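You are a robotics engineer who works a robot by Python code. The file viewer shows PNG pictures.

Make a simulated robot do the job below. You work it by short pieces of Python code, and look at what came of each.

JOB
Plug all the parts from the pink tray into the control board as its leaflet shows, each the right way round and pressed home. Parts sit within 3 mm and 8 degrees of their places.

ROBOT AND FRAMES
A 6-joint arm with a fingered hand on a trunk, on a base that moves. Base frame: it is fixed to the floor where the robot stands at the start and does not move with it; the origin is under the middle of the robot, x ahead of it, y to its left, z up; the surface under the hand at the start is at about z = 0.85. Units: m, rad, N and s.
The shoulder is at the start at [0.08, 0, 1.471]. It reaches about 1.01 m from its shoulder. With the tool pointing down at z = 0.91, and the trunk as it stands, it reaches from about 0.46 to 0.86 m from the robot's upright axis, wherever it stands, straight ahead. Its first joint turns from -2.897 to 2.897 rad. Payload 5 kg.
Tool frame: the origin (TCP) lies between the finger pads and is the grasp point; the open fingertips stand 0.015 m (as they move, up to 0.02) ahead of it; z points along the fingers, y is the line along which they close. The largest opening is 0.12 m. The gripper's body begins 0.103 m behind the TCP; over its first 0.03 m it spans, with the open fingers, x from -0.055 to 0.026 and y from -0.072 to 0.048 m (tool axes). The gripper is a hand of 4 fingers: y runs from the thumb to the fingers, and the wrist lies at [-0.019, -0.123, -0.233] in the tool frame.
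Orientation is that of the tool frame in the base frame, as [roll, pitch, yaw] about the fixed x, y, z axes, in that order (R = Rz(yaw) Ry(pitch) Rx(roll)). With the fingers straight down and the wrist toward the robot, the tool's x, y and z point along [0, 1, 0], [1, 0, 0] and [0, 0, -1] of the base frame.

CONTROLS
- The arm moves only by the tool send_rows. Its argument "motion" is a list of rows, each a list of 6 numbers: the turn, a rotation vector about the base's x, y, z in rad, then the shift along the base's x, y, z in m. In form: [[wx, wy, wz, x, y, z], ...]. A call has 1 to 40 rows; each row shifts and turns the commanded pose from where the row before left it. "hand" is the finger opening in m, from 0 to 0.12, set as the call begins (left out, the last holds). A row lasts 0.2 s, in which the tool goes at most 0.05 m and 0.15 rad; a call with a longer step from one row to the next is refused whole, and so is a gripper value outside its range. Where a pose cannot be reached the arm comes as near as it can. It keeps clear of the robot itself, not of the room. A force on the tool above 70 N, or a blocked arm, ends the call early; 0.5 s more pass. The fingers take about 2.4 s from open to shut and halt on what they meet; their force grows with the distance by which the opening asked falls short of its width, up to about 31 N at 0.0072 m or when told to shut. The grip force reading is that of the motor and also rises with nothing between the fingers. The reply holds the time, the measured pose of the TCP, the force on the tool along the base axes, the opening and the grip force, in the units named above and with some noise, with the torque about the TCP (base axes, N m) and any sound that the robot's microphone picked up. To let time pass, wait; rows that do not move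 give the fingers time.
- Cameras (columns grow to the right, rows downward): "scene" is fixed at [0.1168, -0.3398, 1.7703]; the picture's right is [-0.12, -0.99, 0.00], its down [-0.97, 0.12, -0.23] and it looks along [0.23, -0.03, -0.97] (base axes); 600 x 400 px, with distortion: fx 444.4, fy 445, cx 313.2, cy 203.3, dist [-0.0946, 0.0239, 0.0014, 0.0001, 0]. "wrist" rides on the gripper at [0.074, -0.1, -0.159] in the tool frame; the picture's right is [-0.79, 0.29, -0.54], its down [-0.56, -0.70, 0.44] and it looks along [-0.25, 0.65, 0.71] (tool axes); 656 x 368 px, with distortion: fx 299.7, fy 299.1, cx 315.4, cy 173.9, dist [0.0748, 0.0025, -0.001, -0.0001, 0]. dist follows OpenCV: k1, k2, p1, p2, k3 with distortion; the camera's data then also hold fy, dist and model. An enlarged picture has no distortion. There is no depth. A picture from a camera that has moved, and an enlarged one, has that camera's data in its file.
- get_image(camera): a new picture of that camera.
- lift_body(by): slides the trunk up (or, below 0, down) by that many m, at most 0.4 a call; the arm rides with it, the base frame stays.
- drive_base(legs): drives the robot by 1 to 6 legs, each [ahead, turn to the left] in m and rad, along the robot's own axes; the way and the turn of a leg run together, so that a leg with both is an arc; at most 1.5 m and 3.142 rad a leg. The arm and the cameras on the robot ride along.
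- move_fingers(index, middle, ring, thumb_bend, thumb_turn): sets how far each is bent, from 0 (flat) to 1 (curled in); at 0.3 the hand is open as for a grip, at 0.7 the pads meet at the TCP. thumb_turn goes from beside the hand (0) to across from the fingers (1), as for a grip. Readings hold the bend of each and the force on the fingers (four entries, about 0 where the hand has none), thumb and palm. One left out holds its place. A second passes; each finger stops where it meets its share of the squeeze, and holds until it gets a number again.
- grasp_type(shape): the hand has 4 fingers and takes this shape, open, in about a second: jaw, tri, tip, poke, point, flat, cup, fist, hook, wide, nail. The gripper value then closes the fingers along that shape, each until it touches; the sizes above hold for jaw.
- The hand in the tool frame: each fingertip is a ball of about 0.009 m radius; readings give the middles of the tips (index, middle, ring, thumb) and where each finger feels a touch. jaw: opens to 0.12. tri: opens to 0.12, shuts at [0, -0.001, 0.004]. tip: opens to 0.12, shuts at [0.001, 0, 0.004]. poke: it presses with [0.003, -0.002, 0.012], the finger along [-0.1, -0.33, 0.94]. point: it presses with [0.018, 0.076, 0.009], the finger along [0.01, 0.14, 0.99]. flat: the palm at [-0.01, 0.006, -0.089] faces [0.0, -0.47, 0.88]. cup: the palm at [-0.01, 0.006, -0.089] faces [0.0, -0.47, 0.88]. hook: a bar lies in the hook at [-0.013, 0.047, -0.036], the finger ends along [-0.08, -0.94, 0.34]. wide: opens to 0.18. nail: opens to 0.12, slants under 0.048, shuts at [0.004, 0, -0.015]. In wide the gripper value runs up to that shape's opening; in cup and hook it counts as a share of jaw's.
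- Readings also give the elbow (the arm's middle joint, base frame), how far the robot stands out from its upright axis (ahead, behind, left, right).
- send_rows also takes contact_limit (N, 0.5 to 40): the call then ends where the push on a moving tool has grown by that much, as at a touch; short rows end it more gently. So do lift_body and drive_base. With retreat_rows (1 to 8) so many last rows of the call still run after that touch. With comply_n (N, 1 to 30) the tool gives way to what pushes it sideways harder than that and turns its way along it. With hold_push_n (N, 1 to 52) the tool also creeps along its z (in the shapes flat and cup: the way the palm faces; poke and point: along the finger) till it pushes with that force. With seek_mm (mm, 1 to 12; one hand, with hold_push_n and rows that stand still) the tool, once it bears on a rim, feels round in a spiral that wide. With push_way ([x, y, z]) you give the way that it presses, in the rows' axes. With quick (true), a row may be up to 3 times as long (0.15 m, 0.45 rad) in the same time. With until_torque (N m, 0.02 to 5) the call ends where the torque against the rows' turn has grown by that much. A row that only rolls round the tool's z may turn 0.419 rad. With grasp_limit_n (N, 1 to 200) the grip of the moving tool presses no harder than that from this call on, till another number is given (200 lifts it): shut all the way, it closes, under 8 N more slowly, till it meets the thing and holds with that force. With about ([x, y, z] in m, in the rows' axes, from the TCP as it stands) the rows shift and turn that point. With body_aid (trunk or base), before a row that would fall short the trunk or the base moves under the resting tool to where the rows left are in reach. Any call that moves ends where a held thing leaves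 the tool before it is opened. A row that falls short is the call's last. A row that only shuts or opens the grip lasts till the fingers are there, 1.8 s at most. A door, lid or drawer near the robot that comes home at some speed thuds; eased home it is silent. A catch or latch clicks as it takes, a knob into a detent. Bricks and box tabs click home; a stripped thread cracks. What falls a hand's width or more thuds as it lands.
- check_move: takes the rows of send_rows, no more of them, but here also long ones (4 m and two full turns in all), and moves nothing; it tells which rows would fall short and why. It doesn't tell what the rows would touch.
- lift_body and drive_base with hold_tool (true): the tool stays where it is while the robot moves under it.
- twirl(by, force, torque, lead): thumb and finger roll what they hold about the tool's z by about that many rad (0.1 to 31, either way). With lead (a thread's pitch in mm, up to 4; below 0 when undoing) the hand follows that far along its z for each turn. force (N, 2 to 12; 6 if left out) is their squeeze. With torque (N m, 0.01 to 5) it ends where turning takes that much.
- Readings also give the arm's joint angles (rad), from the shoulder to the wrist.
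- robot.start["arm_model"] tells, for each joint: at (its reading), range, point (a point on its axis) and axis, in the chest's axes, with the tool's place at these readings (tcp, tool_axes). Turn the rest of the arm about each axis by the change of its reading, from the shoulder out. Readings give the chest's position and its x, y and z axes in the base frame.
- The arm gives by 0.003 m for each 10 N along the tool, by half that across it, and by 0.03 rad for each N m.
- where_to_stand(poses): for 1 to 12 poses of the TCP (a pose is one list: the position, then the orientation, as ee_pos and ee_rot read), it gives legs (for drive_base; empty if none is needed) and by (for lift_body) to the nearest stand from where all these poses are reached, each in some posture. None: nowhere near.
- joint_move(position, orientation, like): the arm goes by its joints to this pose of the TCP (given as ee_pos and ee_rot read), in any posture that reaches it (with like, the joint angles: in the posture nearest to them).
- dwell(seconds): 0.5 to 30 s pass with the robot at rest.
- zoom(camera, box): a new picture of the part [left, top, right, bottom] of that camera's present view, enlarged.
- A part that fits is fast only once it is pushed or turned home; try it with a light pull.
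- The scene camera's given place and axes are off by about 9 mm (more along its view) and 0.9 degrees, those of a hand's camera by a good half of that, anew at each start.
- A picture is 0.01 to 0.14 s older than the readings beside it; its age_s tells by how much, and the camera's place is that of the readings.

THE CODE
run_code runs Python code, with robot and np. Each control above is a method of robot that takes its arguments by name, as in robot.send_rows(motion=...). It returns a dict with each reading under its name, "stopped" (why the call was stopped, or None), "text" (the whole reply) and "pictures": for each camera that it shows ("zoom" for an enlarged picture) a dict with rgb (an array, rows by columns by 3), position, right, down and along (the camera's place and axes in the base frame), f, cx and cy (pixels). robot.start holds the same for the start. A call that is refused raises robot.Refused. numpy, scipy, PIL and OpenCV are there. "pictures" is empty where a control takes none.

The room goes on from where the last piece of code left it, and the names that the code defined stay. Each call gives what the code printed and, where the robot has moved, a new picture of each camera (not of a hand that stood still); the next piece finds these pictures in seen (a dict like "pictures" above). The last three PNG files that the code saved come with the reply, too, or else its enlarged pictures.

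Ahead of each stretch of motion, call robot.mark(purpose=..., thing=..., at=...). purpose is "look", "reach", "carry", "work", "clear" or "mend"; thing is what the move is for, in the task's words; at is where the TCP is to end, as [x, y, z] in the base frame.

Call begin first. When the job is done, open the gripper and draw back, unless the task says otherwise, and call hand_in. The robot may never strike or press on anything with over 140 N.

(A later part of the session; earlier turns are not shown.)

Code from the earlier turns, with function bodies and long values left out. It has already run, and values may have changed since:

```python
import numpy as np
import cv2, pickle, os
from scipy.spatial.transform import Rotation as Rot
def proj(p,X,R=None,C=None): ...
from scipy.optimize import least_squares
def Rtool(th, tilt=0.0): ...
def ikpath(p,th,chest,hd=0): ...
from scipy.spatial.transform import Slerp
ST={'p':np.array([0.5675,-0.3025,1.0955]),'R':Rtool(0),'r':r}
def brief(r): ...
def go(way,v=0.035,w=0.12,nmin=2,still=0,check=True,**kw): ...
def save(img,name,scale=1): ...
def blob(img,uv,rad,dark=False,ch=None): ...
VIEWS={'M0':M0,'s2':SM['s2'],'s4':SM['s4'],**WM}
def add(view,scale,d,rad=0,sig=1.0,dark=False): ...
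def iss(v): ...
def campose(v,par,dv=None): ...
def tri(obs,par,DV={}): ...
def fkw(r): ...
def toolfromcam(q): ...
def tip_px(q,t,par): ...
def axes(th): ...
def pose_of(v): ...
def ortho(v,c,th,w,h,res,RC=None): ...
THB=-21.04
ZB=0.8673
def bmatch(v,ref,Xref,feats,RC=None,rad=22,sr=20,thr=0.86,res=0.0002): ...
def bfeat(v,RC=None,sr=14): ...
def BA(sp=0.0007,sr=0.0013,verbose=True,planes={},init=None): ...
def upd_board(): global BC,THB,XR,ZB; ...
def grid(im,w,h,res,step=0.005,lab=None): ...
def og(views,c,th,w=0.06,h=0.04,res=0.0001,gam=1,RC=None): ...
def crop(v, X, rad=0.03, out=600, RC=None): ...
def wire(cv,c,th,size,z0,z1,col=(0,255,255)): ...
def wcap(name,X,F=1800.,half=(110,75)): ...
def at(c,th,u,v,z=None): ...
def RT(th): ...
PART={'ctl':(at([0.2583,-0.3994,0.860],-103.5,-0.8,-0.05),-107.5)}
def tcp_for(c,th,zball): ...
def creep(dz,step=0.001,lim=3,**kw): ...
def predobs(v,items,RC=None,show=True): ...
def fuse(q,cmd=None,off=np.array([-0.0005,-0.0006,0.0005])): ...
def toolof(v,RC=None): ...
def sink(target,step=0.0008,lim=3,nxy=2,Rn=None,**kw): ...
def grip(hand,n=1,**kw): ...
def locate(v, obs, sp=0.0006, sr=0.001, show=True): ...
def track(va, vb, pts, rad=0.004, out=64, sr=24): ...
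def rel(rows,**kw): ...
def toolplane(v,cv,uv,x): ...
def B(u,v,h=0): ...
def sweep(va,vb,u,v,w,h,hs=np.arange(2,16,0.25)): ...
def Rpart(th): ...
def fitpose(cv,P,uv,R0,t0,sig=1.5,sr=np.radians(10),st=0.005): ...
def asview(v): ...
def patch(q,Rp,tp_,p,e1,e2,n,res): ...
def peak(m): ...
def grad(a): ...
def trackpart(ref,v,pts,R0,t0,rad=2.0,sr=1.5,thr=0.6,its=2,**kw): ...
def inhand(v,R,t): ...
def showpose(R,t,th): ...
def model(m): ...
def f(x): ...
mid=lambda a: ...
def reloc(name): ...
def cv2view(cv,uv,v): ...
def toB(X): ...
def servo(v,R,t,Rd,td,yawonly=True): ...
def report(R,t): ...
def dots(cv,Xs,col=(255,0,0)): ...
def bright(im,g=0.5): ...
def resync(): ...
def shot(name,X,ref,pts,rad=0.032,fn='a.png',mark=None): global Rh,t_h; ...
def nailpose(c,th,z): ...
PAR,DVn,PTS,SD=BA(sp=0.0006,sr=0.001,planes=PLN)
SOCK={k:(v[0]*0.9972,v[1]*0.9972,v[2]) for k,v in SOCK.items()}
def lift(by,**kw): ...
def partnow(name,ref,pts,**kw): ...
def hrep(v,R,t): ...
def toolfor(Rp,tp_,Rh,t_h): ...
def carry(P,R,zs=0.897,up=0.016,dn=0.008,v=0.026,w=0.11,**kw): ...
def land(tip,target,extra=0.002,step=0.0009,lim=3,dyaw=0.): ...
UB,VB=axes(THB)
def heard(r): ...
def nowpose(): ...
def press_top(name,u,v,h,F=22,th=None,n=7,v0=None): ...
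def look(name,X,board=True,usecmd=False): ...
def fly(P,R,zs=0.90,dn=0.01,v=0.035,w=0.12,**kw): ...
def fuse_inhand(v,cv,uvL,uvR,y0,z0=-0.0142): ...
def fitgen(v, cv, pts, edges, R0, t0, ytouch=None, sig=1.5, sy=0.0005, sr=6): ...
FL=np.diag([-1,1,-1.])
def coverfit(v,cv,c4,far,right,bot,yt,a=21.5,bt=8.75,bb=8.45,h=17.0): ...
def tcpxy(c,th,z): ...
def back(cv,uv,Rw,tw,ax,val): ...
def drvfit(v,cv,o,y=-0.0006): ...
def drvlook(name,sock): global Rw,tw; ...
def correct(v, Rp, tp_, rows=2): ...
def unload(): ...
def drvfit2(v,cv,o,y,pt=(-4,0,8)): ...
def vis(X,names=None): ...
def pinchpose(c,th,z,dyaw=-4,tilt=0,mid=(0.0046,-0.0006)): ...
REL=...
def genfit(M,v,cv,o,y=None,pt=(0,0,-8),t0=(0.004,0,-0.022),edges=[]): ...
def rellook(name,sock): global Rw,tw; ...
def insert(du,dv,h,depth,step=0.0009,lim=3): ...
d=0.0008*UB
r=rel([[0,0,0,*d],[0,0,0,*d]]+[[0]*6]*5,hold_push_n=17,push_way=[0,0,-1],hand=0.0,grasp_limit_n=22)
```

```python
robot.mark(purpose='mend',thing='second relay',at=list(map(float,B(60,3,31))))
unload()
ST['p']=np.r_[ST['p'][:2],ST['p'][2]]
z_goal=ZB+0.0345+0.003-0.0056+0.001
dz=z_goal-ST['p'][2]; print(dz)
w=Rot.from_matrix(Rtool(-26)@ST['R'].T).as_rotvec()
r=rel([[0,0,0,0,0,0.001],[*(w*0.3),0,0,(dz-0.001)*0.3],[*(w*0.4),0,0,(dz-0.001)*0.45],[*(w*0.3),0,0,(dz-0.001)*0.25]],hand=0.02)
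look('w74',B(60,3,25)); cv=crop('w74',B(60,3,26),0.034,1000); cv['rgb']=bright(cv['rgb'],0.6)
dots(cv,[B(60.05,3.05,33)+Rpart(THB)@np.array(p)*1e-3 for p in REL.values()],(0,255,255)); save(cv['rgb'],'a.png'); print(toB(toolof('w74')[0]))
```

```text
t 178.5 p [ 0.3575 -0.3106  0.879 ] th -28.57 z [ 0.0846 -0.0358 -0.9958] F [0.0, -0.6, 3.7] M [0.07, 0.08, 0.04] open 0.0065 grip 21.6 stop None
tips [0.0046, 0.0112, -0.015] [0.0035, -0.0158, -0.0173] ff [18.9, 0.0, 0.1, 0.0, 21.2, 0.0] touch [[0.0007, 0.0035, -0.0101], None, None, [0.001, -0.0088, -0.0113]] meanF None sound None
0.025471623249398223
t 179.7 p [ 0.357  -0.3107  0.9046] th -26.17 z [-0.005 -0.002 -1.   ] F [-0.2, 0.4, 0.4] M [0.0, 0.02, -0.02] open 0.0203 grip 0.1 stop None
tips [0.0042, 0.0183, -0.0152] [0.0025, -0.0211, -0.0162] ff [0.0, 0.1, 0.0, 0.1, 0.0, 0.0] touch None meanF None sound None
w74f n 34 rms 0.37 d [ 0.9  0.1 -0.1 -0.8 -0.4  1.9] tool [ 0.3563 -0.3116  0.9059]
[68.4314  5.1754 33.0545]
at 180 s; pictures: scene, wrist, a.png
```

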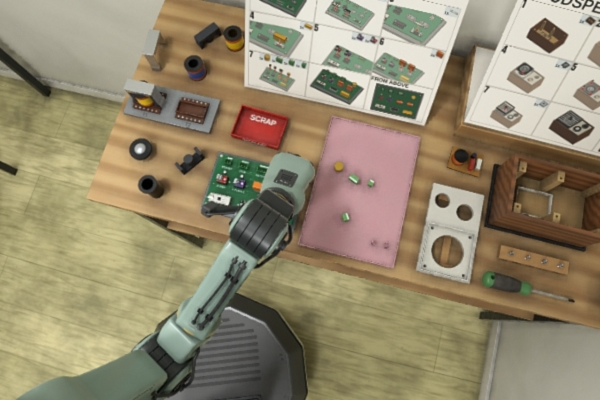

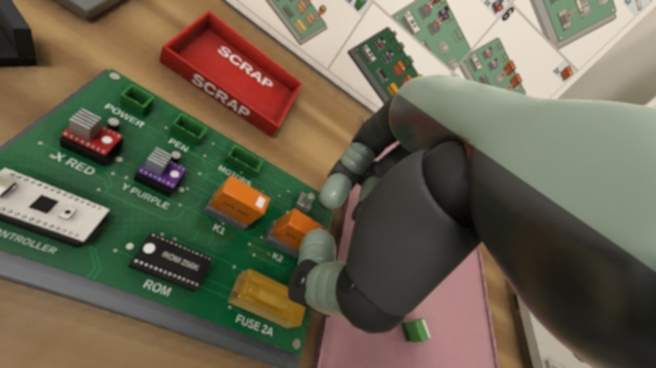

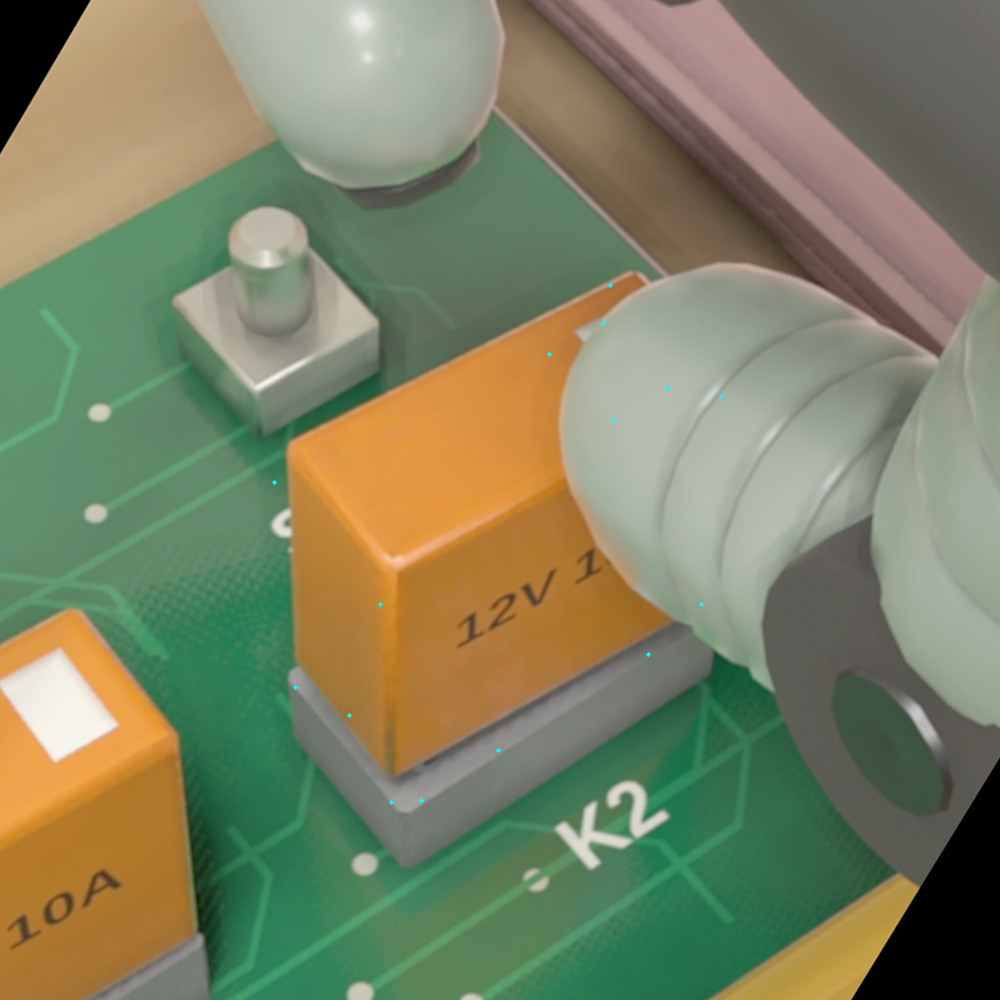

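```python
r=press_top('second relay',56.0,3.5,35.5,F=20,th=-26,n=7)
look('w75',B(60,3,25)); cv=crop('w75',B(60,3,26),0.034,1000); cv['rgb']=bright(cv['rgb'],0.6)
dots(cv,[B(60.05,3.05,33)+Rpart(THB)@np.array(p)*1e-3 for p in REL.values()],(0,255,255)); save(cv['rgb'],'a.png'); print(toB(toolof('w75')[0]))
```

```text
t 180.8 p [ 0.3588 -0.3051  0.9029] th -26.17 z [-0.0045 -0.0011 -1.    ] F [-0.1, 0.1, 0.0] M [-0.04, 0.0, -0.01] open 0.0001 grip 0.1 stop None
t 182.3 p [ 0.3597 -0.3074  0.8965] th -26.23 z [ 0.0064 -0.002  -1.    ] F [1.3, 0.9, 19.8] M [0.17, 0.0, 0.01] open 0.0001 grip 7.5 stop None
tips [0.0058, 0.0036, -0.0169] [0.0033, -0.0103, -0.0176] ff [19.0, 0.0, 0.0, 0.0, 16.0, 0.0] touch [[0.0077, -0.0002, -0.0106], None, None, [0.0038, -0.0063, -0.0112]] meanF [1.09, 0.16, 13.51] sound None
HEARD: heard: snap
w75f n 32 rms 0.37 d [ 0.6  0.4 -0.4 -0.3  0.   1.6] tool [ 0.3596 -0.3066  0.898 ]
[62.5367  6.4575 25.1891]
at 182 s; pictures: scene, wrist, a.png
```

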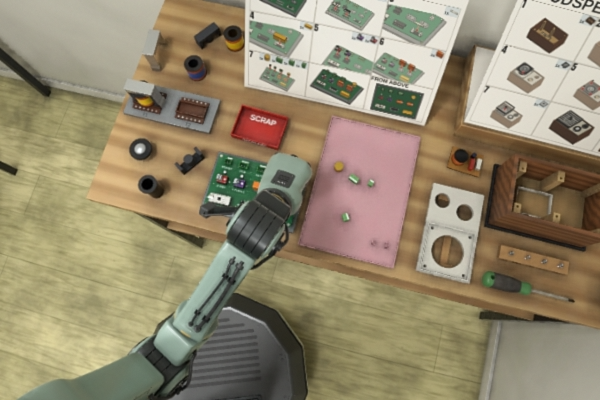

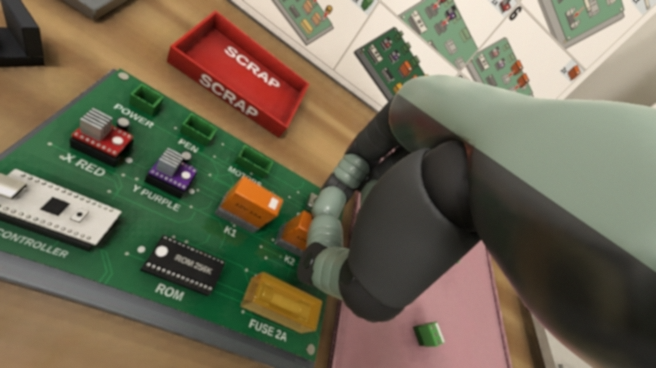

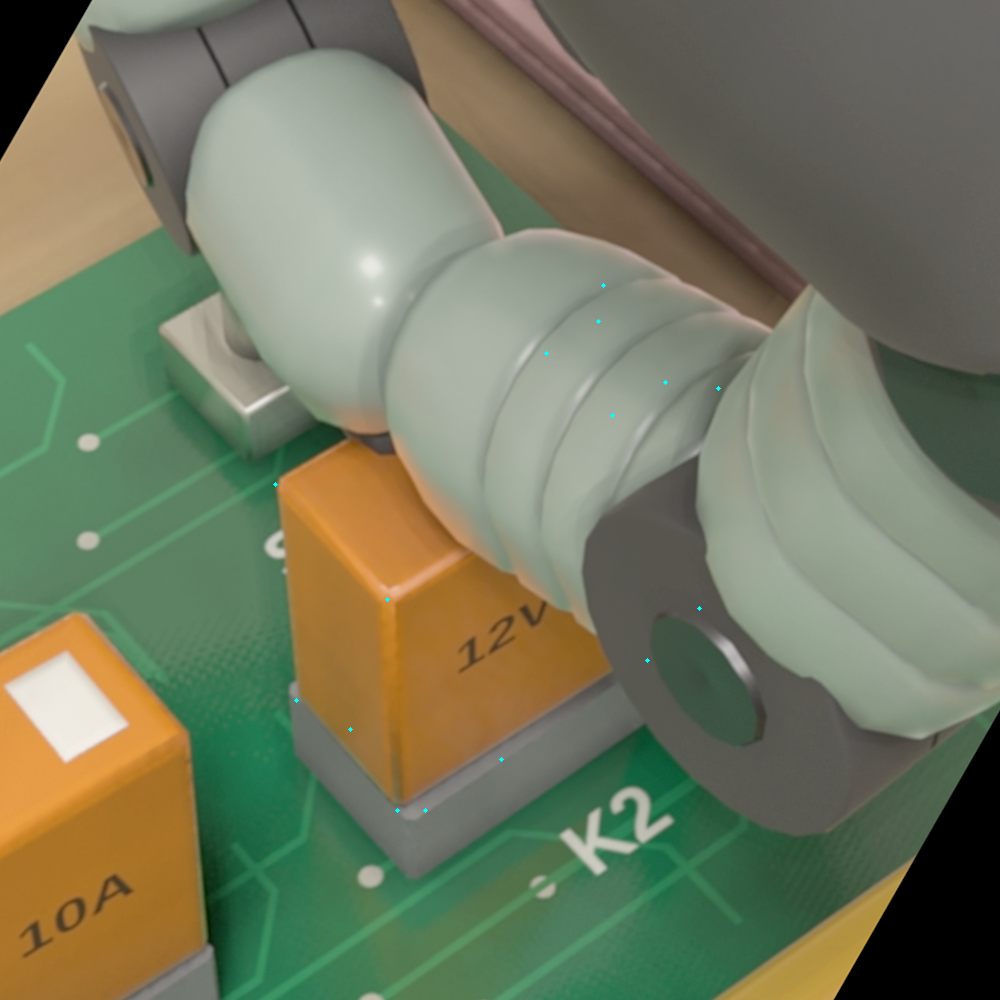

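```python
print('shaft top',sweep('s46','w74',65,42,6,6,hs=np.arange(8,22,0.25)),sweep('w2','w74',65,42,6,6,hs=np.arange(8,22,0.25)))
save(np.vstack([og(['s46','w2','w74','w70f'],B(65,42,15),THB,0.03,0.03,0.0001),og(['s46','w2','w74','w70f'],B(65,42,6),THB,0.03,0.03,0.0001)]),'a.png')
save(np.vstack([og([v],B(-28,43,9),THB,0.11,0.026,0.0001) for v in ['s46','w2','w74f','w67f']]),'b.png')
```

```text
shaft top (np.float64(14.5), np.float64(0.798)) (np.float64(15.25), np.float64(0.856))
at 182 s; pictures: a.png, b.png
```

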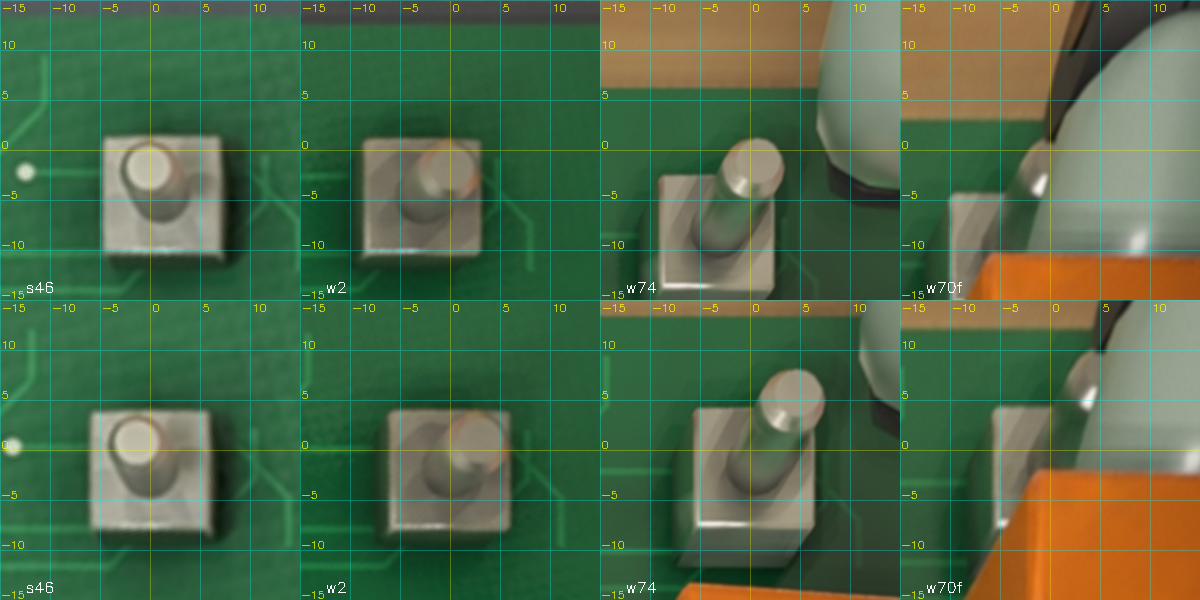

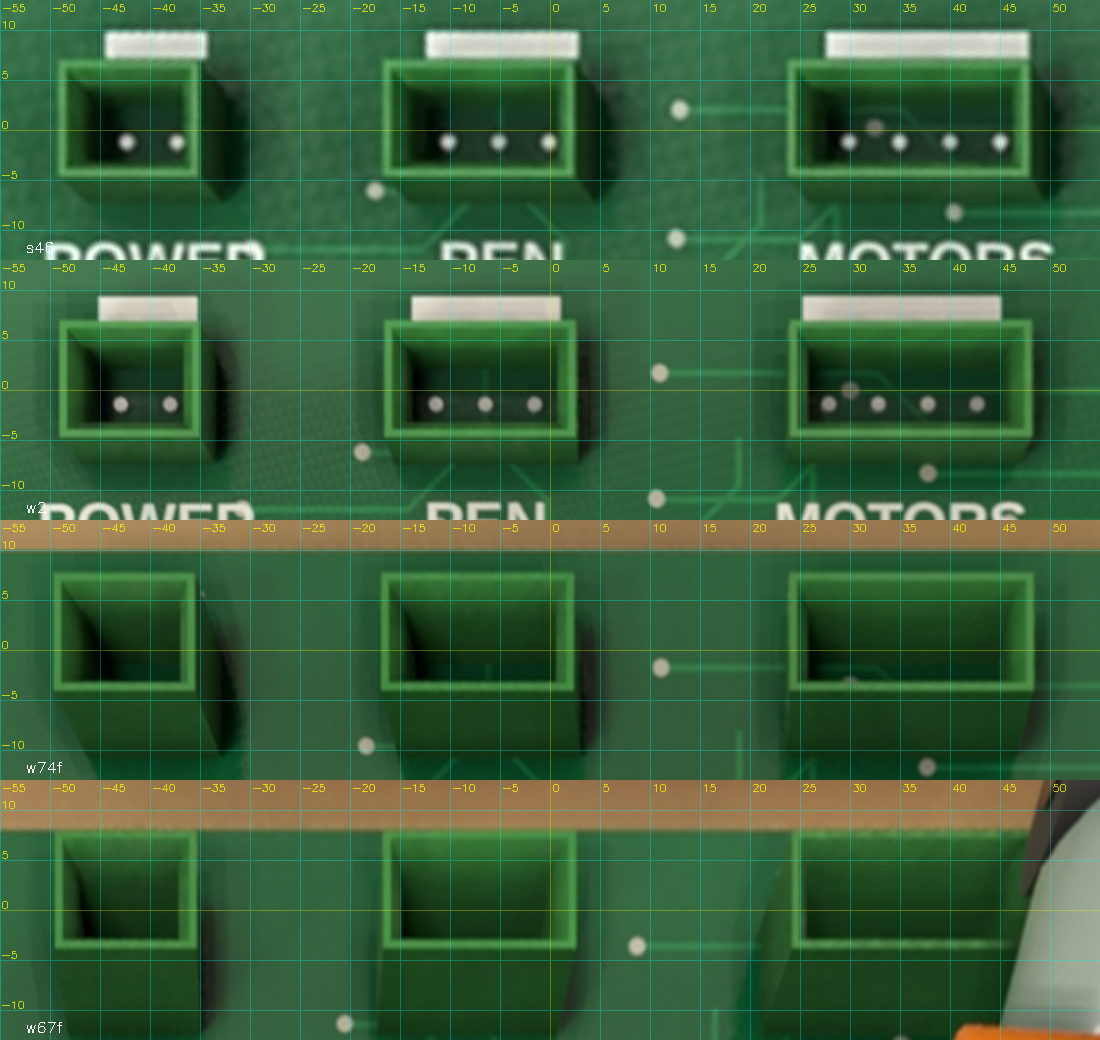

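```python
SOCK.update(shaft=(65.05,40.2,15.0),p2=(-69.9,44.0,10.0),p3=(-34.9,44.0,10.0),p4=(8.1,44.0,10.0))
for k in VIEWS:
    q=VIEWS[k]
    if k.startswith('w') and k.endswith('f') and isinstance(q.get('r'),dict): print(k,q['r'].get('shape'),q['r'].get('opening'),end=' | ')
def toolplane(v,x,y0=-0.08,y1=0.07,z0=-0.07,z1=0.03,res=0.00015):
    q=VIEWS[v]; R,C=pose_of(v); P,Rt=toolof(v)
    ys=np.arange(y0,y1,res); zs=np.arange(z0,z1,res)
    X=P+x*Rt[:,0]+ys[None,:,None]*Rt[:,1]+zs[:,None,None]*Rt[:,2]
    uv=proj(q,X,R,C).astype(np.float32); im=bright(cv2.remap(q['rgb'],uv[...,0],uv[...,1],cv2.INTER_CUBIC),0.6).copy()
    for y in np.arange(-80,71,10):
        px=int((y*1e-3-y0)/res); cv2.line(im,(px,0),(px,im.shape[0]),(0,255,255),1); cv2.putText(im,str(y),(px+2,12),0,0.4,(255,255,0),1)
    for z in np.arange(-70,31,10):
        px=int((z*1e-3-z0)/res); cv2.line(im,(0,px),(im.shape[1],px),(0,255,255),1); cv2.putText(im,str(z),(2,px-2),0,0.4,(255,255,0),1)
    return im
save(toolplane('w70f',0.0135),'a.png')
```

```text
w5f tip 0.0294 | w7f tip 0.0114 | w12f nail 0.0134 | w13f nail 0.0135 | w14f nail 0.0133 | w15f nail 0.0134 | w16f nail 0.0133 | w17f nail 0.0134 | w18f nail 0.0135 | w19f nail 0.0117 | w20f nail 0.013 | w21f nail 0.0251 | w22f nail 0.0 | w23f nail 0.0 | w24f nail 0.0229 | w26f nail 0.013 | w29f nail 0.0118 | w30f nail 0.0111 | w31f nail 0.0109 | w32f nail 0.0214 | w33f nail 0.0 | w34f nail 0.0125 | w38f nail 0.0025 | w39f nail 0.0031 | w41f nail 0.024 | w43f nail 0.0106 | w44f nail 0.0116 | w45f nail 0.0122 | w46f nail 0.0169 | w47f nail 0.0169 | w50f nail 0.0038 | w51f nail 0.0051 | w52f nail 0.0052 | w53f nail 0.0052 | w54f nail 0.0052 | w55f nail 0.0054 | w56f nail 0.0066 | w59f nail 0.0059 | w60f nail 0.0059 | w61f nail 0.006 | w62f nail 0.0093 |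 w65f nail 0.008 | w66f nail 0.0079 | w67f nail 0.0081 | w70f nail 0.0062 | w71f nail 0.0069 | w72f nail 0.0079 | w73f nail 0.0071 | w74f nail 0.0203 | w75f nail 0.0001 |
at 182 s; pictures: a.png
```

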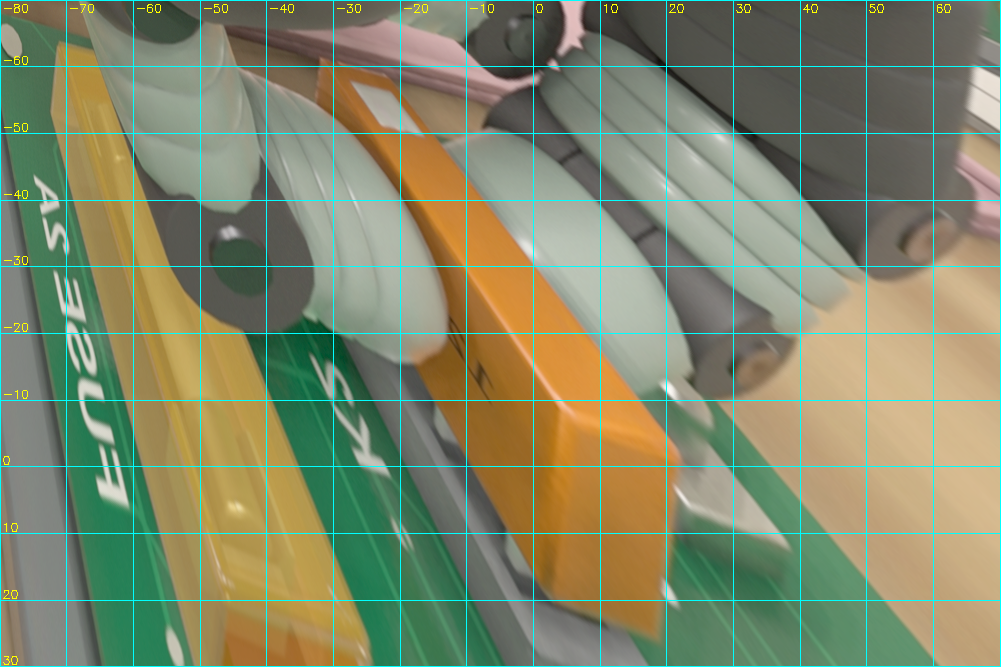

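```python
print(VIEWS['w7f']['r']['fingertips'],VIEWS['w7f']['r']['bend'])
save(np.vstack([toolplane('w7f',0.009,res=0.0002),toolplane('w5f',0.009,res=0.0002)]),'a.png')
def best(X,k=4):
    L=[]
    for n in vis(X):
        R,C=pose_of(n); L.append((np.linalg.norm(C-X)/VIEWS[n]['f']*1e3,n))
    return sorted(L)
for k in ('p2','p3','p4'): print(k,[n for a,n in best(PART[k][0])][:14])
print('knob',[n for a,n in best(PTS['knob'])][:14])
save(np.vstack([np.hstack([bright(crop(v,PART[k][0]-[0,0,0.009],0.018,380)['rgb'],0.7) for v in vs]) for k,vs in [('p4',['w47f','w62f','w4','w57']),('p3',['w47f','w62f','w4','w70f']),('p2',['w47f','w57','w4','w58'])]]),'b.png')
```

```text
[[0.0021, 0.0127, 0.005], [-0.0107, -0.0051, -0.0629], [-0.0331, -0.0081, -0.0717], [0.0003, -0.016, 0.003]] [0.67, 0.97, 0.99, 0.66, 1.0]
p2 ['w57', 'w58', 'w49', 'w4h', 'w64', 'w46', 'w41f', 'w47f', 'w12f', 'w5f', 'w7f', 'w34f', 'w4', 'w46f']
p3 ['w42', 'w11', 'w10', 'w12', 'w6', 'w5', 'w7', 'w8', 'w9', 'w41f', 'w64', 'w4h', 'w12f', 'w5f']
p4 ['w26f', 'w64', 'w4h', 'w41f', 'w12f', 'w24f', 'w5f', 'w7f', 'w47f', 'w34f', 'w4', 'w46f', 'w73f', 'w72f']
knob ['w26f', 'w12f', 'w41f', 'w5f', 'w7f', 'w24f', 'w40', 'w4', 'w47f', 'w34f', 'w73f', 'w72f', 'w71f', 'w70f']
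at 182 s; pictures: a.png, b.png
```

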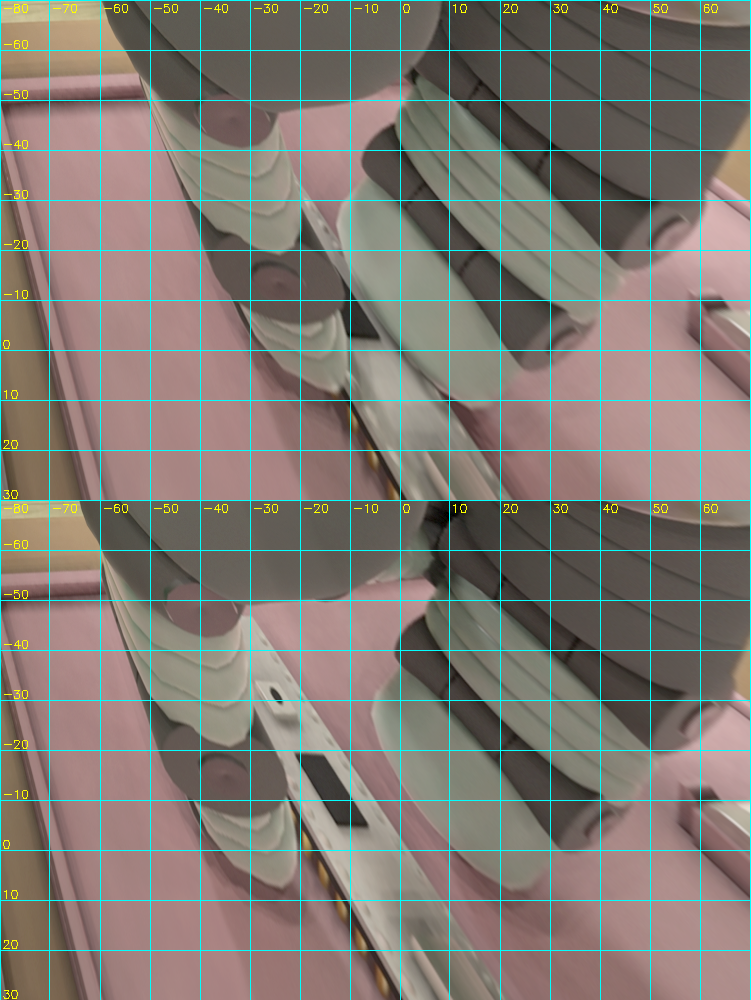

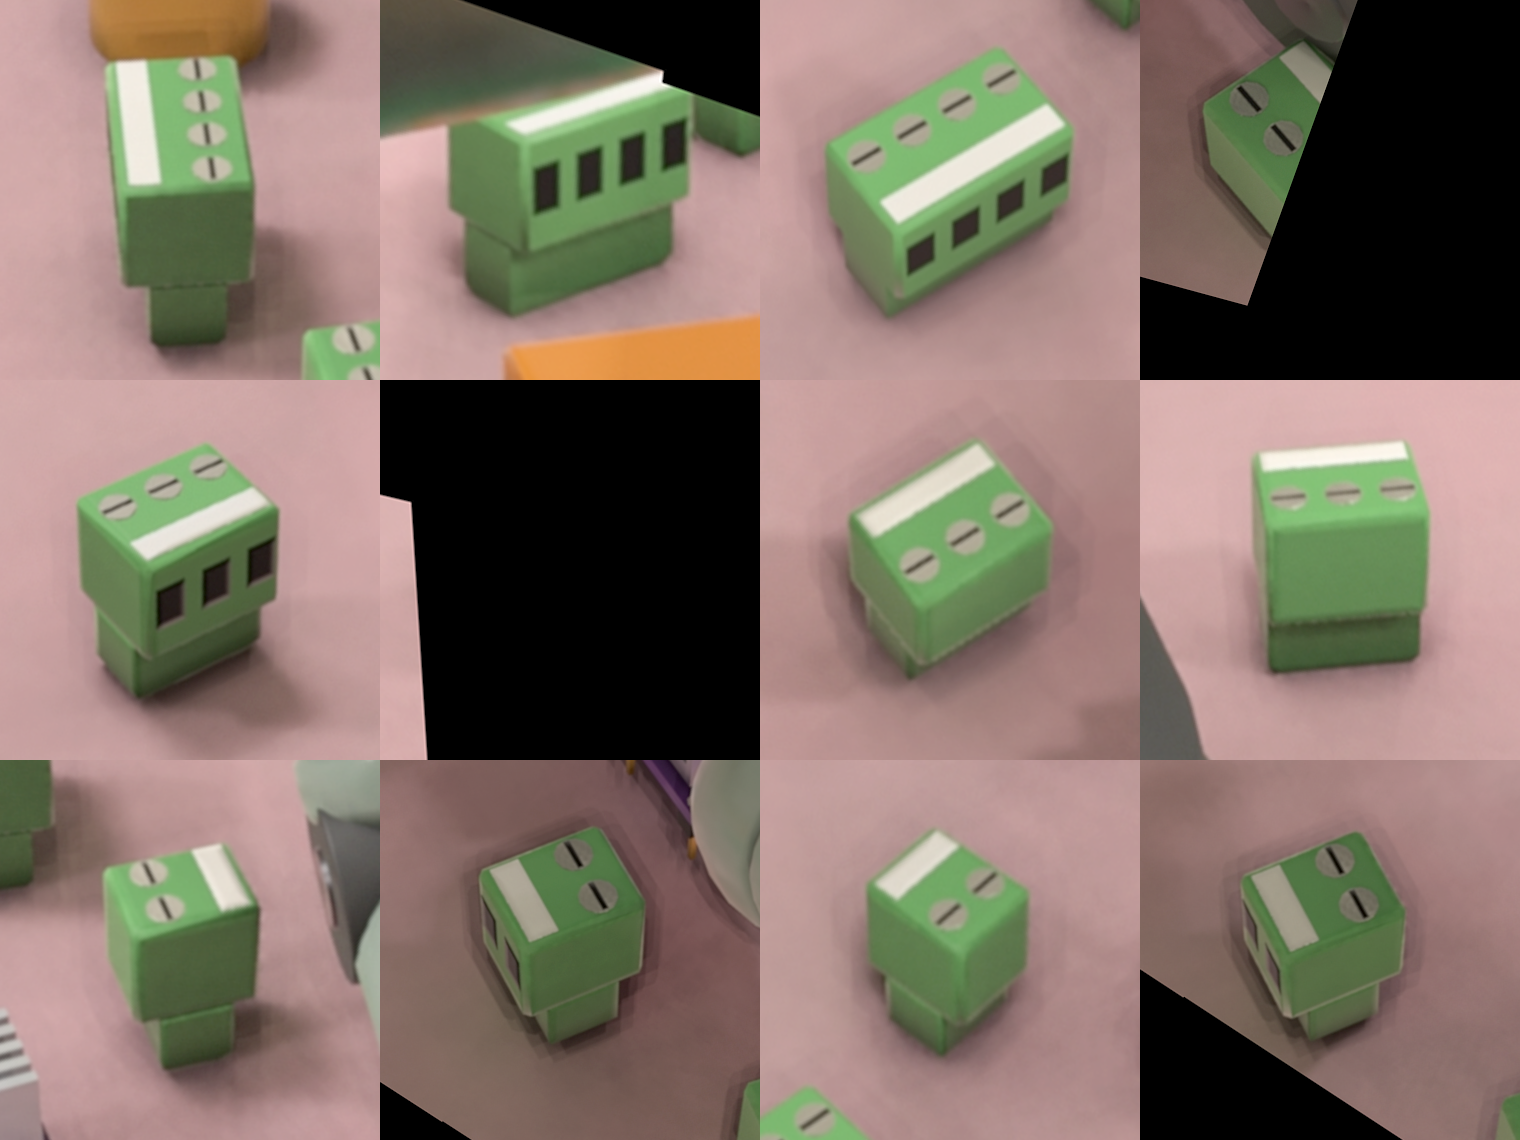

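```python
K=PTS['knob']; print(K)
save(np.vstack([og(['s39','w4','w41f','w12f'],K,THB,0.035,0.035,0.0001),np.hstack([bright(crop(v,K-[0,0,0.006],0.0175,350)['rgb'],0.7) for v in ['w26f','w12f','w41f','w40']])]),'a.png')
def marg(p,th,tr):
    q,e,m=ikpath(np.array(p),th,np.array([-0.08,0,1.4704+tr])); return '%5.2f'%(m if e<1e-4 else -9)
print('trunk      ',[-0.115,-0.085,-0.055,-0.03,0])
for nm,p,ths in [('knob',[K[0],K[1],0.853],(-20,-5)),('shaft',B(65,40,2),(25,35,45,55,-111)),('p4',[0.3745,-0.4593,0.873],(43,47)),('MOT',B(8,44,20),(-111,-114)),('p3',[0.2944,-0.4299,0.873],(-79,)),('PEN',B(-35,44,20),(-21,)),('p2',[0.361,-0.493,0.873],(-37,)),('POW',B(-70,44,20),(-21,))]:
    for th in ths: print('%6s %5d'%(nm,th),[marg(p,th,tr) for tr in (-0.115,-0.085,-0.055,-0.03,0)])
```

```text
[ 0.4079 -0.4314  0.8678]
trunk       [-0.115, -0.085, -0.055, -0.03, 0]
  knob   -20 [' 0.57', ' 0.64', ' 0.72', ' 0.78', ' 0.86']
  knob    -5 [' 0.48', ' 0.55', ' 0.62', ' 0.69', ' 0.76']
 shaft    25 [' 0.16', ' 0.22', ' 0.29', ' 0.35', ' 0.41']
 shaft    35 [' 0.09', ' 0.15', ' 0.21', ' 0.27', ' 0.33']
 shaft    45 [' 0.01', ' 0.07', ' 0.13', ' 0.19', ' 0.26']
 shaft    55 ['-0.06', '-0.00', ' 0.06', ' 0.12', ' 0.19']
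 shaft  -111 [' 0.08', ' 0.14', ' 0.20', ' 0.26', ' 0.33']
    p4    43 [' 0.10', ' 0.17', ' 0.24', ' 0.31', ' 0.40']
    p4    47 [' 0.08', ' 0.15', ' 0.22', ' 0.30', ' 0.40']
   MOT  -111 ['-0.03', ' 0.03', ' 0.10', ' 0.15', ' 0.22']
   MOT  -114 ['-0.05', ' 0.01', ' 0.07', ' 0.12', ' 0.19']
    p3   -79 [' 0.46', ' 0.54', ' 0.63', ' 0.70', ' 0.78']
   PEN   -21 [' 0.43', ' 0.50', ' 0.56', ' 0.61', ' 0.68']
    p2   -37 [' 0.58', ' 0.65', ' 0.73', ' 0.80', ' 0.88']
   POW   -21 [' 0.42', ' 0.48', ' 0.54', ' 0.60', ' 0.67']
at 182 s; pictures: a.png
```

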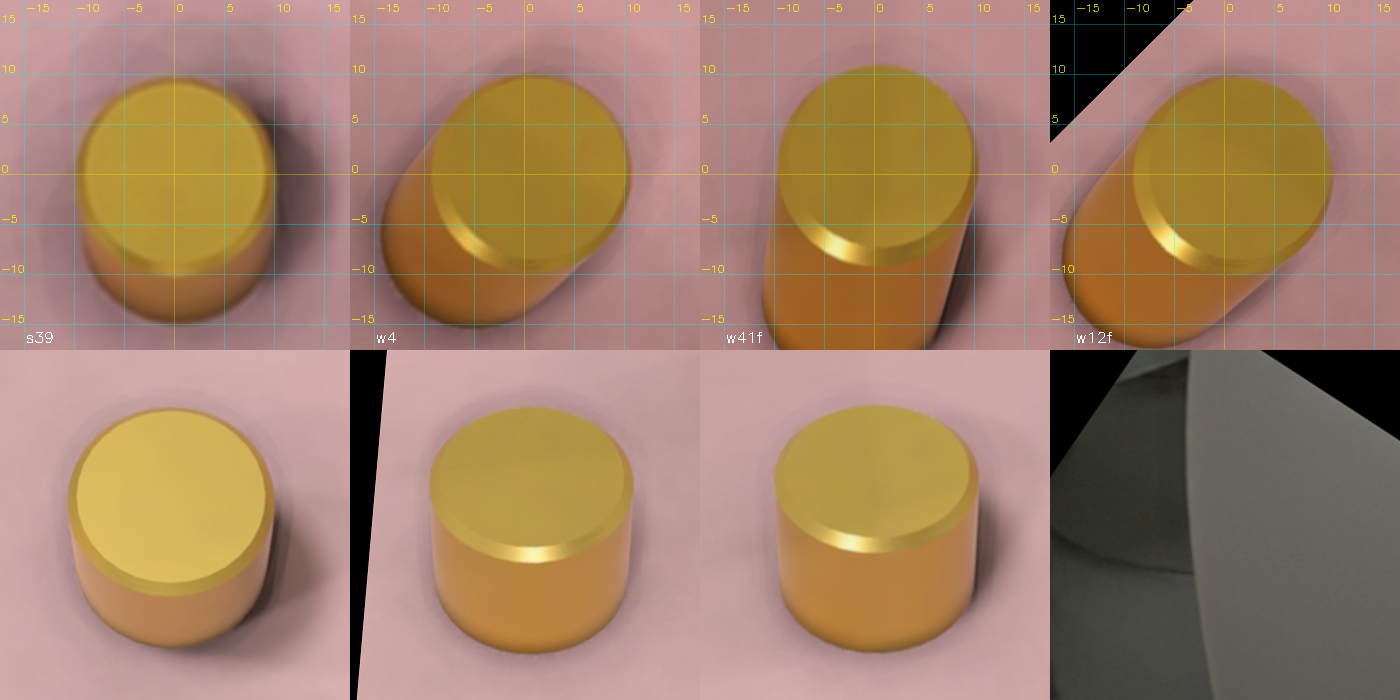

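```python
cK=at(K,THB,0.2,-0.1,0.8685)
Pg,Rg=pinchpose(cK,-12,0.8530+0.0155,dyaw=0,tilt=0,mid=(0.0040,-0.0008)); print(Pg,ST['p'])
robot.mark(purpose='clear',thing='second relay',at=list(map(float,ST['p']+[0,0,0.035])))
r=lift(0.035); ST['p'][2]=nowpose()[2]+0.0005
robot.mark(purpose='reach',thing='knob',at=list(map(float,Pg+[0.0008,0.0008,0])))
Pg=Pg+[0.0008,0.0008,0]
p0=ST['p'].copy(); sl=Slerp([0,1],Rot.from_matrix([ST['R'],Rg]))
way=[(np.r_[(p0*0.55+Pg*0.45)[:2],p0[2]-0.008],sl(0.5).as_matrix()),(np.r_[(p0*0.1+Pg*0.9)[:2],0.889],sl(0.95).as_matrix()),(Pg+[0,0,0.018],Rg),(Pg,Rg)]
r=go(way,v=0.024,still=1,hand=0.031)
q=wcap('w76',cK-[0,0,0.005],half=(75,60)); fuse(q)
cv76=crop('w76',cK-[0,0,0.005],0.028,1000); cv76['rgb']=bright(cv76['rgb'],0.7)
ring=lambda c,rad,n=24,R=np.eye(3): [np.array(c)+R@np.array([rad*np.cos(a),rad*np.sin(a),0]) for a in np.arange(n)*2*np.pi/n]
dots(cv76,ring(cK,0.009)+ring(cK-[0,0,0.0135],0.010),(0,255,255)); save(cv76['rgb'],'a.png'); print(r['fingertips'],r.get('touch'),r['finger forces'])
```

```text
[ 0.4076 -0.4357  0.853 ] [ 0.359  -0.3043  0.8892]
t 183.3 p [ 0.3594 -0.3061  0.9212] th -26.23 z [-0.0045 -0.0011 -1.    ] F [-0.2, -0.6, -1.2] M [-0.03, 0.0, 0.01] open 0.0001 grip 8.0 stop None
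t 185.6 p [ 0.4089 -0.4365  0.8539] th -12.25 z [-0.0041 -0.0022 -1.    ] F [-1.2, 0.0, 0.2] M [0.0, -0.02, -0.04] open 0.0315 grip 0.1 stop None
[[0.0027, 0.0247, -0.0146], [-0.0114, -0.0042, -0.0552], [-0.033, -0.0081, -0.0647], [0.0038, -0.026, -0.0166]] None [0.0, 0.0, 0.1, 0.1, 0.0, 0.0]
at 186 s; pictures: scene, wrist, a.png
```

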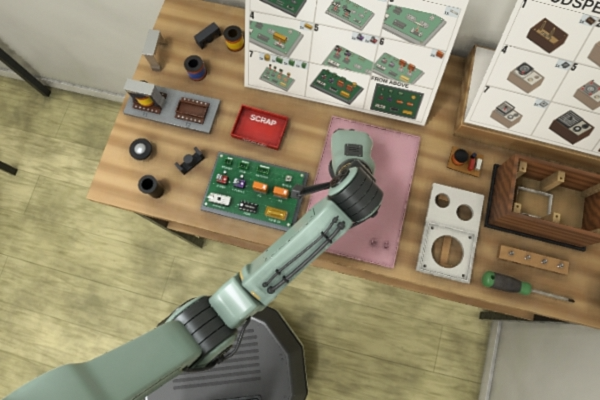

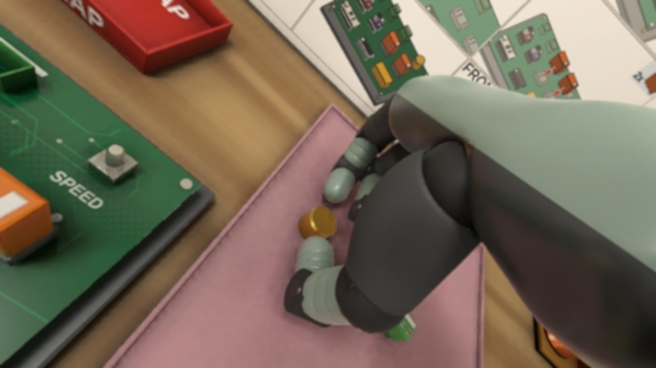

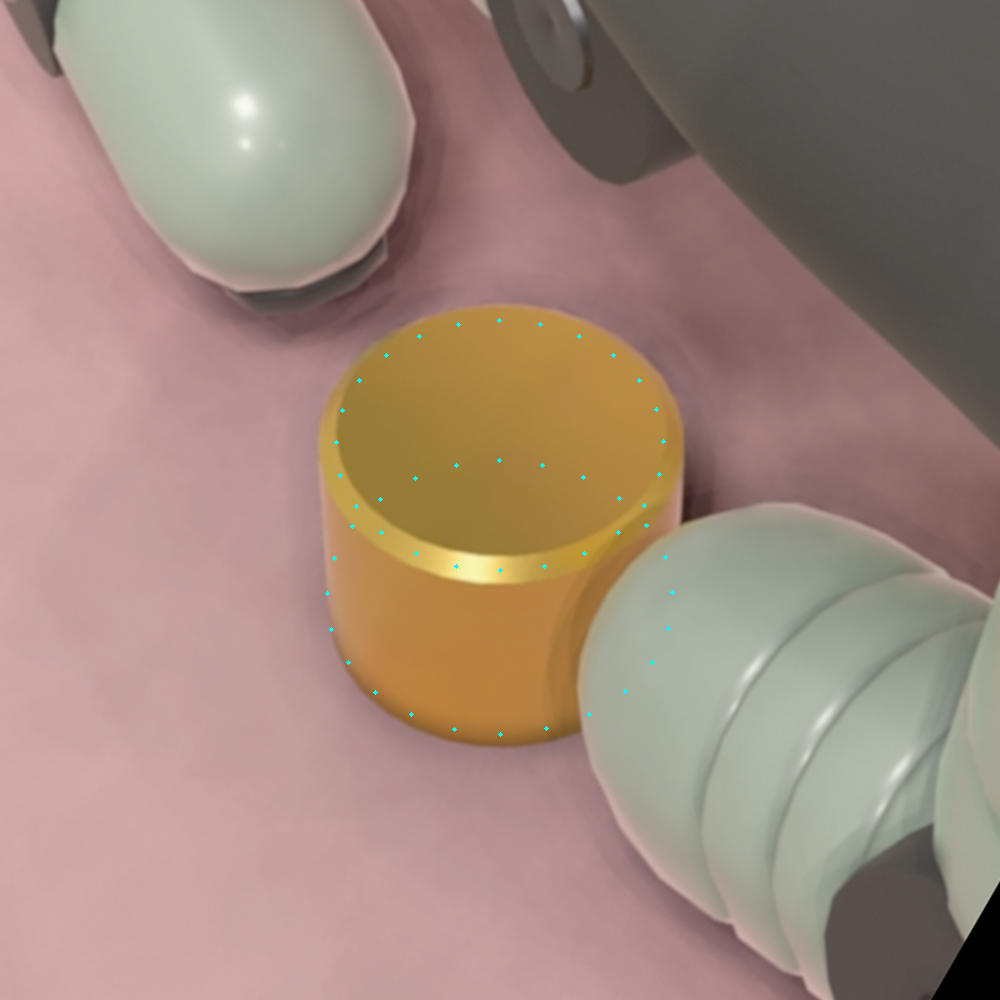

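```python
def knobfit(v,cv,top,cham,bot,H=None,y=None,zw=None,up=False,sides=[]):
    P,Rt=toolof(v); A=np.linspace(0,2*np.pi,720)
    C3=np.stack([np.cos(A),np.sin(A),0*A],1)
    def unpack(x):
        R=(Rt.T if up else FL)@Rot.from_rotvec([x[3],x[4],0]).as_matrix(); return R,x[:3],(x[5] if H is None else H)
    def dist(R,t,rad,z,pts):
        uv=proj(cv,P+(Rt@(R@(C3*rad+[0,0,z]).T+t[:,None])).T); out=[]
        for p in pts:
            i=np.argmin(np.linalg.norm(uv-p,axis=1)); a=uv[(i+1)%719]-uv[i-1]; a/=np.linalg.norm(a); e=p-uv[i]; out.append(a[0]*e[1]-a[1]*e[0])
        return out
    def f(x):
        R,t,h=unpack(x); res=dist(R,t,0.009,0,np.array(top))+dist(R,t,0.010,-0.001,np.array(cham))+dist(R,t,0.010,-h,np.array(bot))
        res=[a/1.5 for a in res]+list(x[3:5]/(0.002 if up else 0.15))+[(x[5]-0.016)/0.01]
        if y is not None: res.append(((R@[0,0,-0.006]+t)[1]-y)/0.0003)
        return np.array(res)
    s=least_squares(f,[0.004,0,-0.017,0,0,0.016],x_scale=[.001]*3+[.01,.01,.001]); R,t,h=unpack(s.x)
    print('res',s.fun.round(1),'\n t',(t*1e3).round(2),'rot',np.degrees(Rot.from_matrix(FL.T@R).as_rotvec()).round(2),'H',h,'world',P+Rt@t); return R,t
Rk,tk=knobfit('w76',cv76,[(337,432),(668,432),(500,304),(500,555),(400,529),(600,530)],[(500,583),(318,445),(685,440)],[(500,746),(400,716),(345,660),(560,737)],up=True)
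```

```text
res [-0.   0.1  0.1 -0.3  0.3 -0.7  0.7  0.9 -0.3  1.1 -1.  -1.2  0.3 -0.4  0.3 -0. ] 
 t [  4.64  -2.47 -16.71] rot [  0.17  -0.19 102.25] H 0.015784442634636055 world [ 0.4073 -0.4314  0.8703]
at 186 s; pictures: none, as the robot has not moved
```

```python
d=ST['R']@np.array([0.0003,-0.0010,0.0026])
r=rel([[0,0,0,*d]])
r=grip(0.0,grasp_limit_n=13)
assert r['touch'][0] is not None and r['touch'][3] is not None
robot.mark(purpose='carry',thing='knob',at=list(map(float,B(65,40,3))))
r=lift(0.04); print(r['fingertips'],r['touch'],r['finger forces'])
X=cK+[0,0,0.04-0.005]
q=wcap('w77',X,half=(75,60)); fuse(q)
cv77=crop('w77',X,0.02,1000); save(bright(cv77['rgb'],0.7),'a.png')
```

```text
t 186.1 p [ 0.4088 -0.4366  0.8509] th -12.25 z [-0.0041 -0.0022 -1.    ] F [-0.5, 0.7, 0.0] M [0.0, -0.02, -0.01] open 0.0315 grip 0.1 stop None
tips [0.0027, 0.0247, -0.0146] [0.0038, -0.026, -0.0166] ff [0.1, 0.0, 0.0, 0.0, 0.0, 0.1] touch None meanF None sound None
t 187.8 p [ 0.4089 -0.4367  0.851 ] th -12.25 z [-0.0041 -0.0022 -1.    ] F [-0.4, 0.1, 0.5] M [0.0, 0.02, 0.0] open 0.0141 grip 12.9 stop None
tips [0.0051, 0.0138, -0.0148] [0.0028, -0.0182, -0.0168] ff [10.6, 0.1, 0.1, 0.1, 10.5, 0.0] touch [[0.0047, 0.0073, -0.0155], None, None, [0.0043, -0.0117, -0.0162]]
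t 188.7 p [ 0.4075 -0.4363  0.8907] th -12.25 z [-0.0041 -0.0022 -1.    ] F [0.0, 0.5, 0.3] M [0.01, 0.02, 0.0] open 0.014 grip 13.1 stop None
[[0.0051, 0.0138, -0.0148], [-0.0111, -0.003, -0.069], [-0.0325, -0.0053, -0.0779], [0.0028, -0.0182, -0.0168]] [[0.0053, 0.0084, -0.0156], None, None, [0.004, -0.0112, -0.0165]] [10.6, 0.0, 0.0, 0.0, 10.5, 0.0]
at 189 s; pictures: scene, wrist, a.png
```

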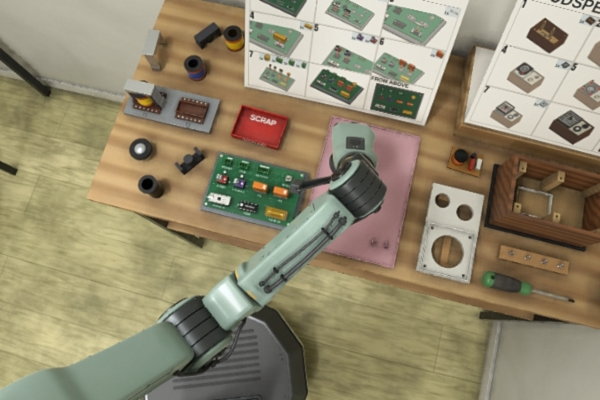

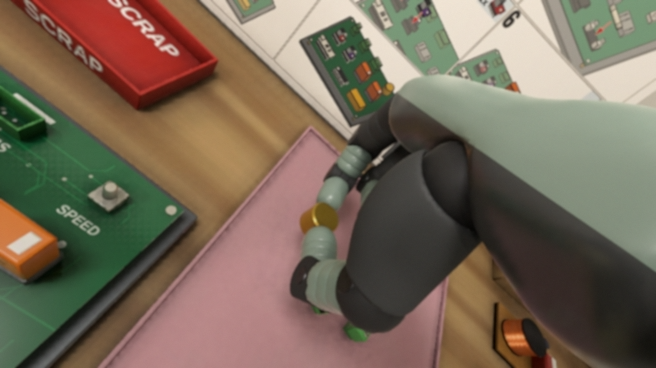

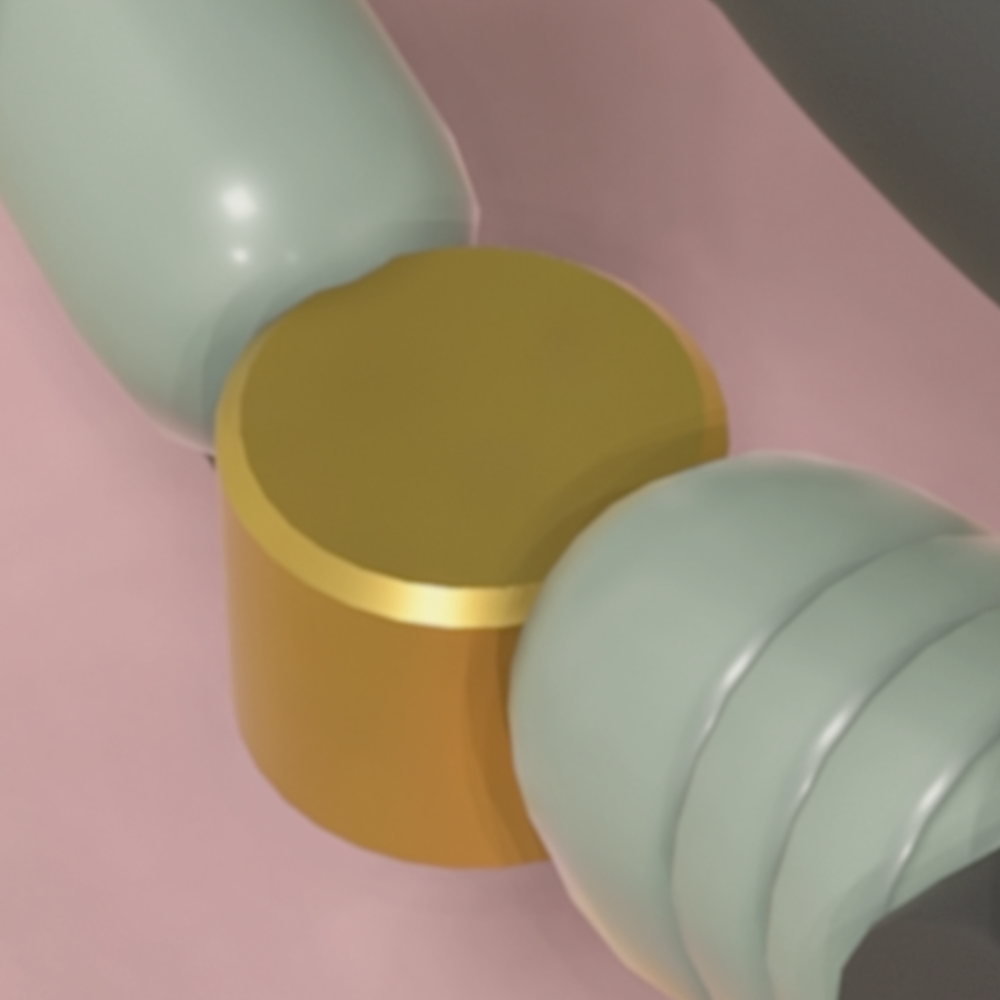

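```python
Rh,t_h=knobfit('w77',cv77,[(240,410),(705,425),(470,246),(480,587),(600,275),(300,530),(380,573),(680,345)],[(217,430),(728,425),(460,628),(300,578),(380,617)],[(470,869),(300,815),(245,745),(380,856),(540,862)],H=0.0158,y=-0.0014)
S=SOCK['shaft']
P,R=toolfor(Rpart(36),B(S[0]-0.8,S[1]+0.8,S[2]+15.8+3.5),Rh,t_h); print(P,R[:,2],ST['p'])
print(marg(P,36,-0.04))
```

```text
res [ 0.2 -0.1  1.7 -1.2  0.9 -1.4 -1.2 -1.2 -1.2 -1.   1.1  0.1  2.   0.4  0.8 -0.9  1.   0.6 -0.1  0.1  0.  -0.9] 
 t [  5.71  -1.57 -19.84] rot [-1.05  1.28  0.  ] H 0.0158 world [ 0.4074 -0.4298  0.9104]
[ 0.3963 -0.3245  0.8875] [ 0.0279 -0.0073 -0.9996] [ 0.4075 -0.4344  0.8904]
 0.22
at 189 s; pictures: none, as the robot has not moved
```

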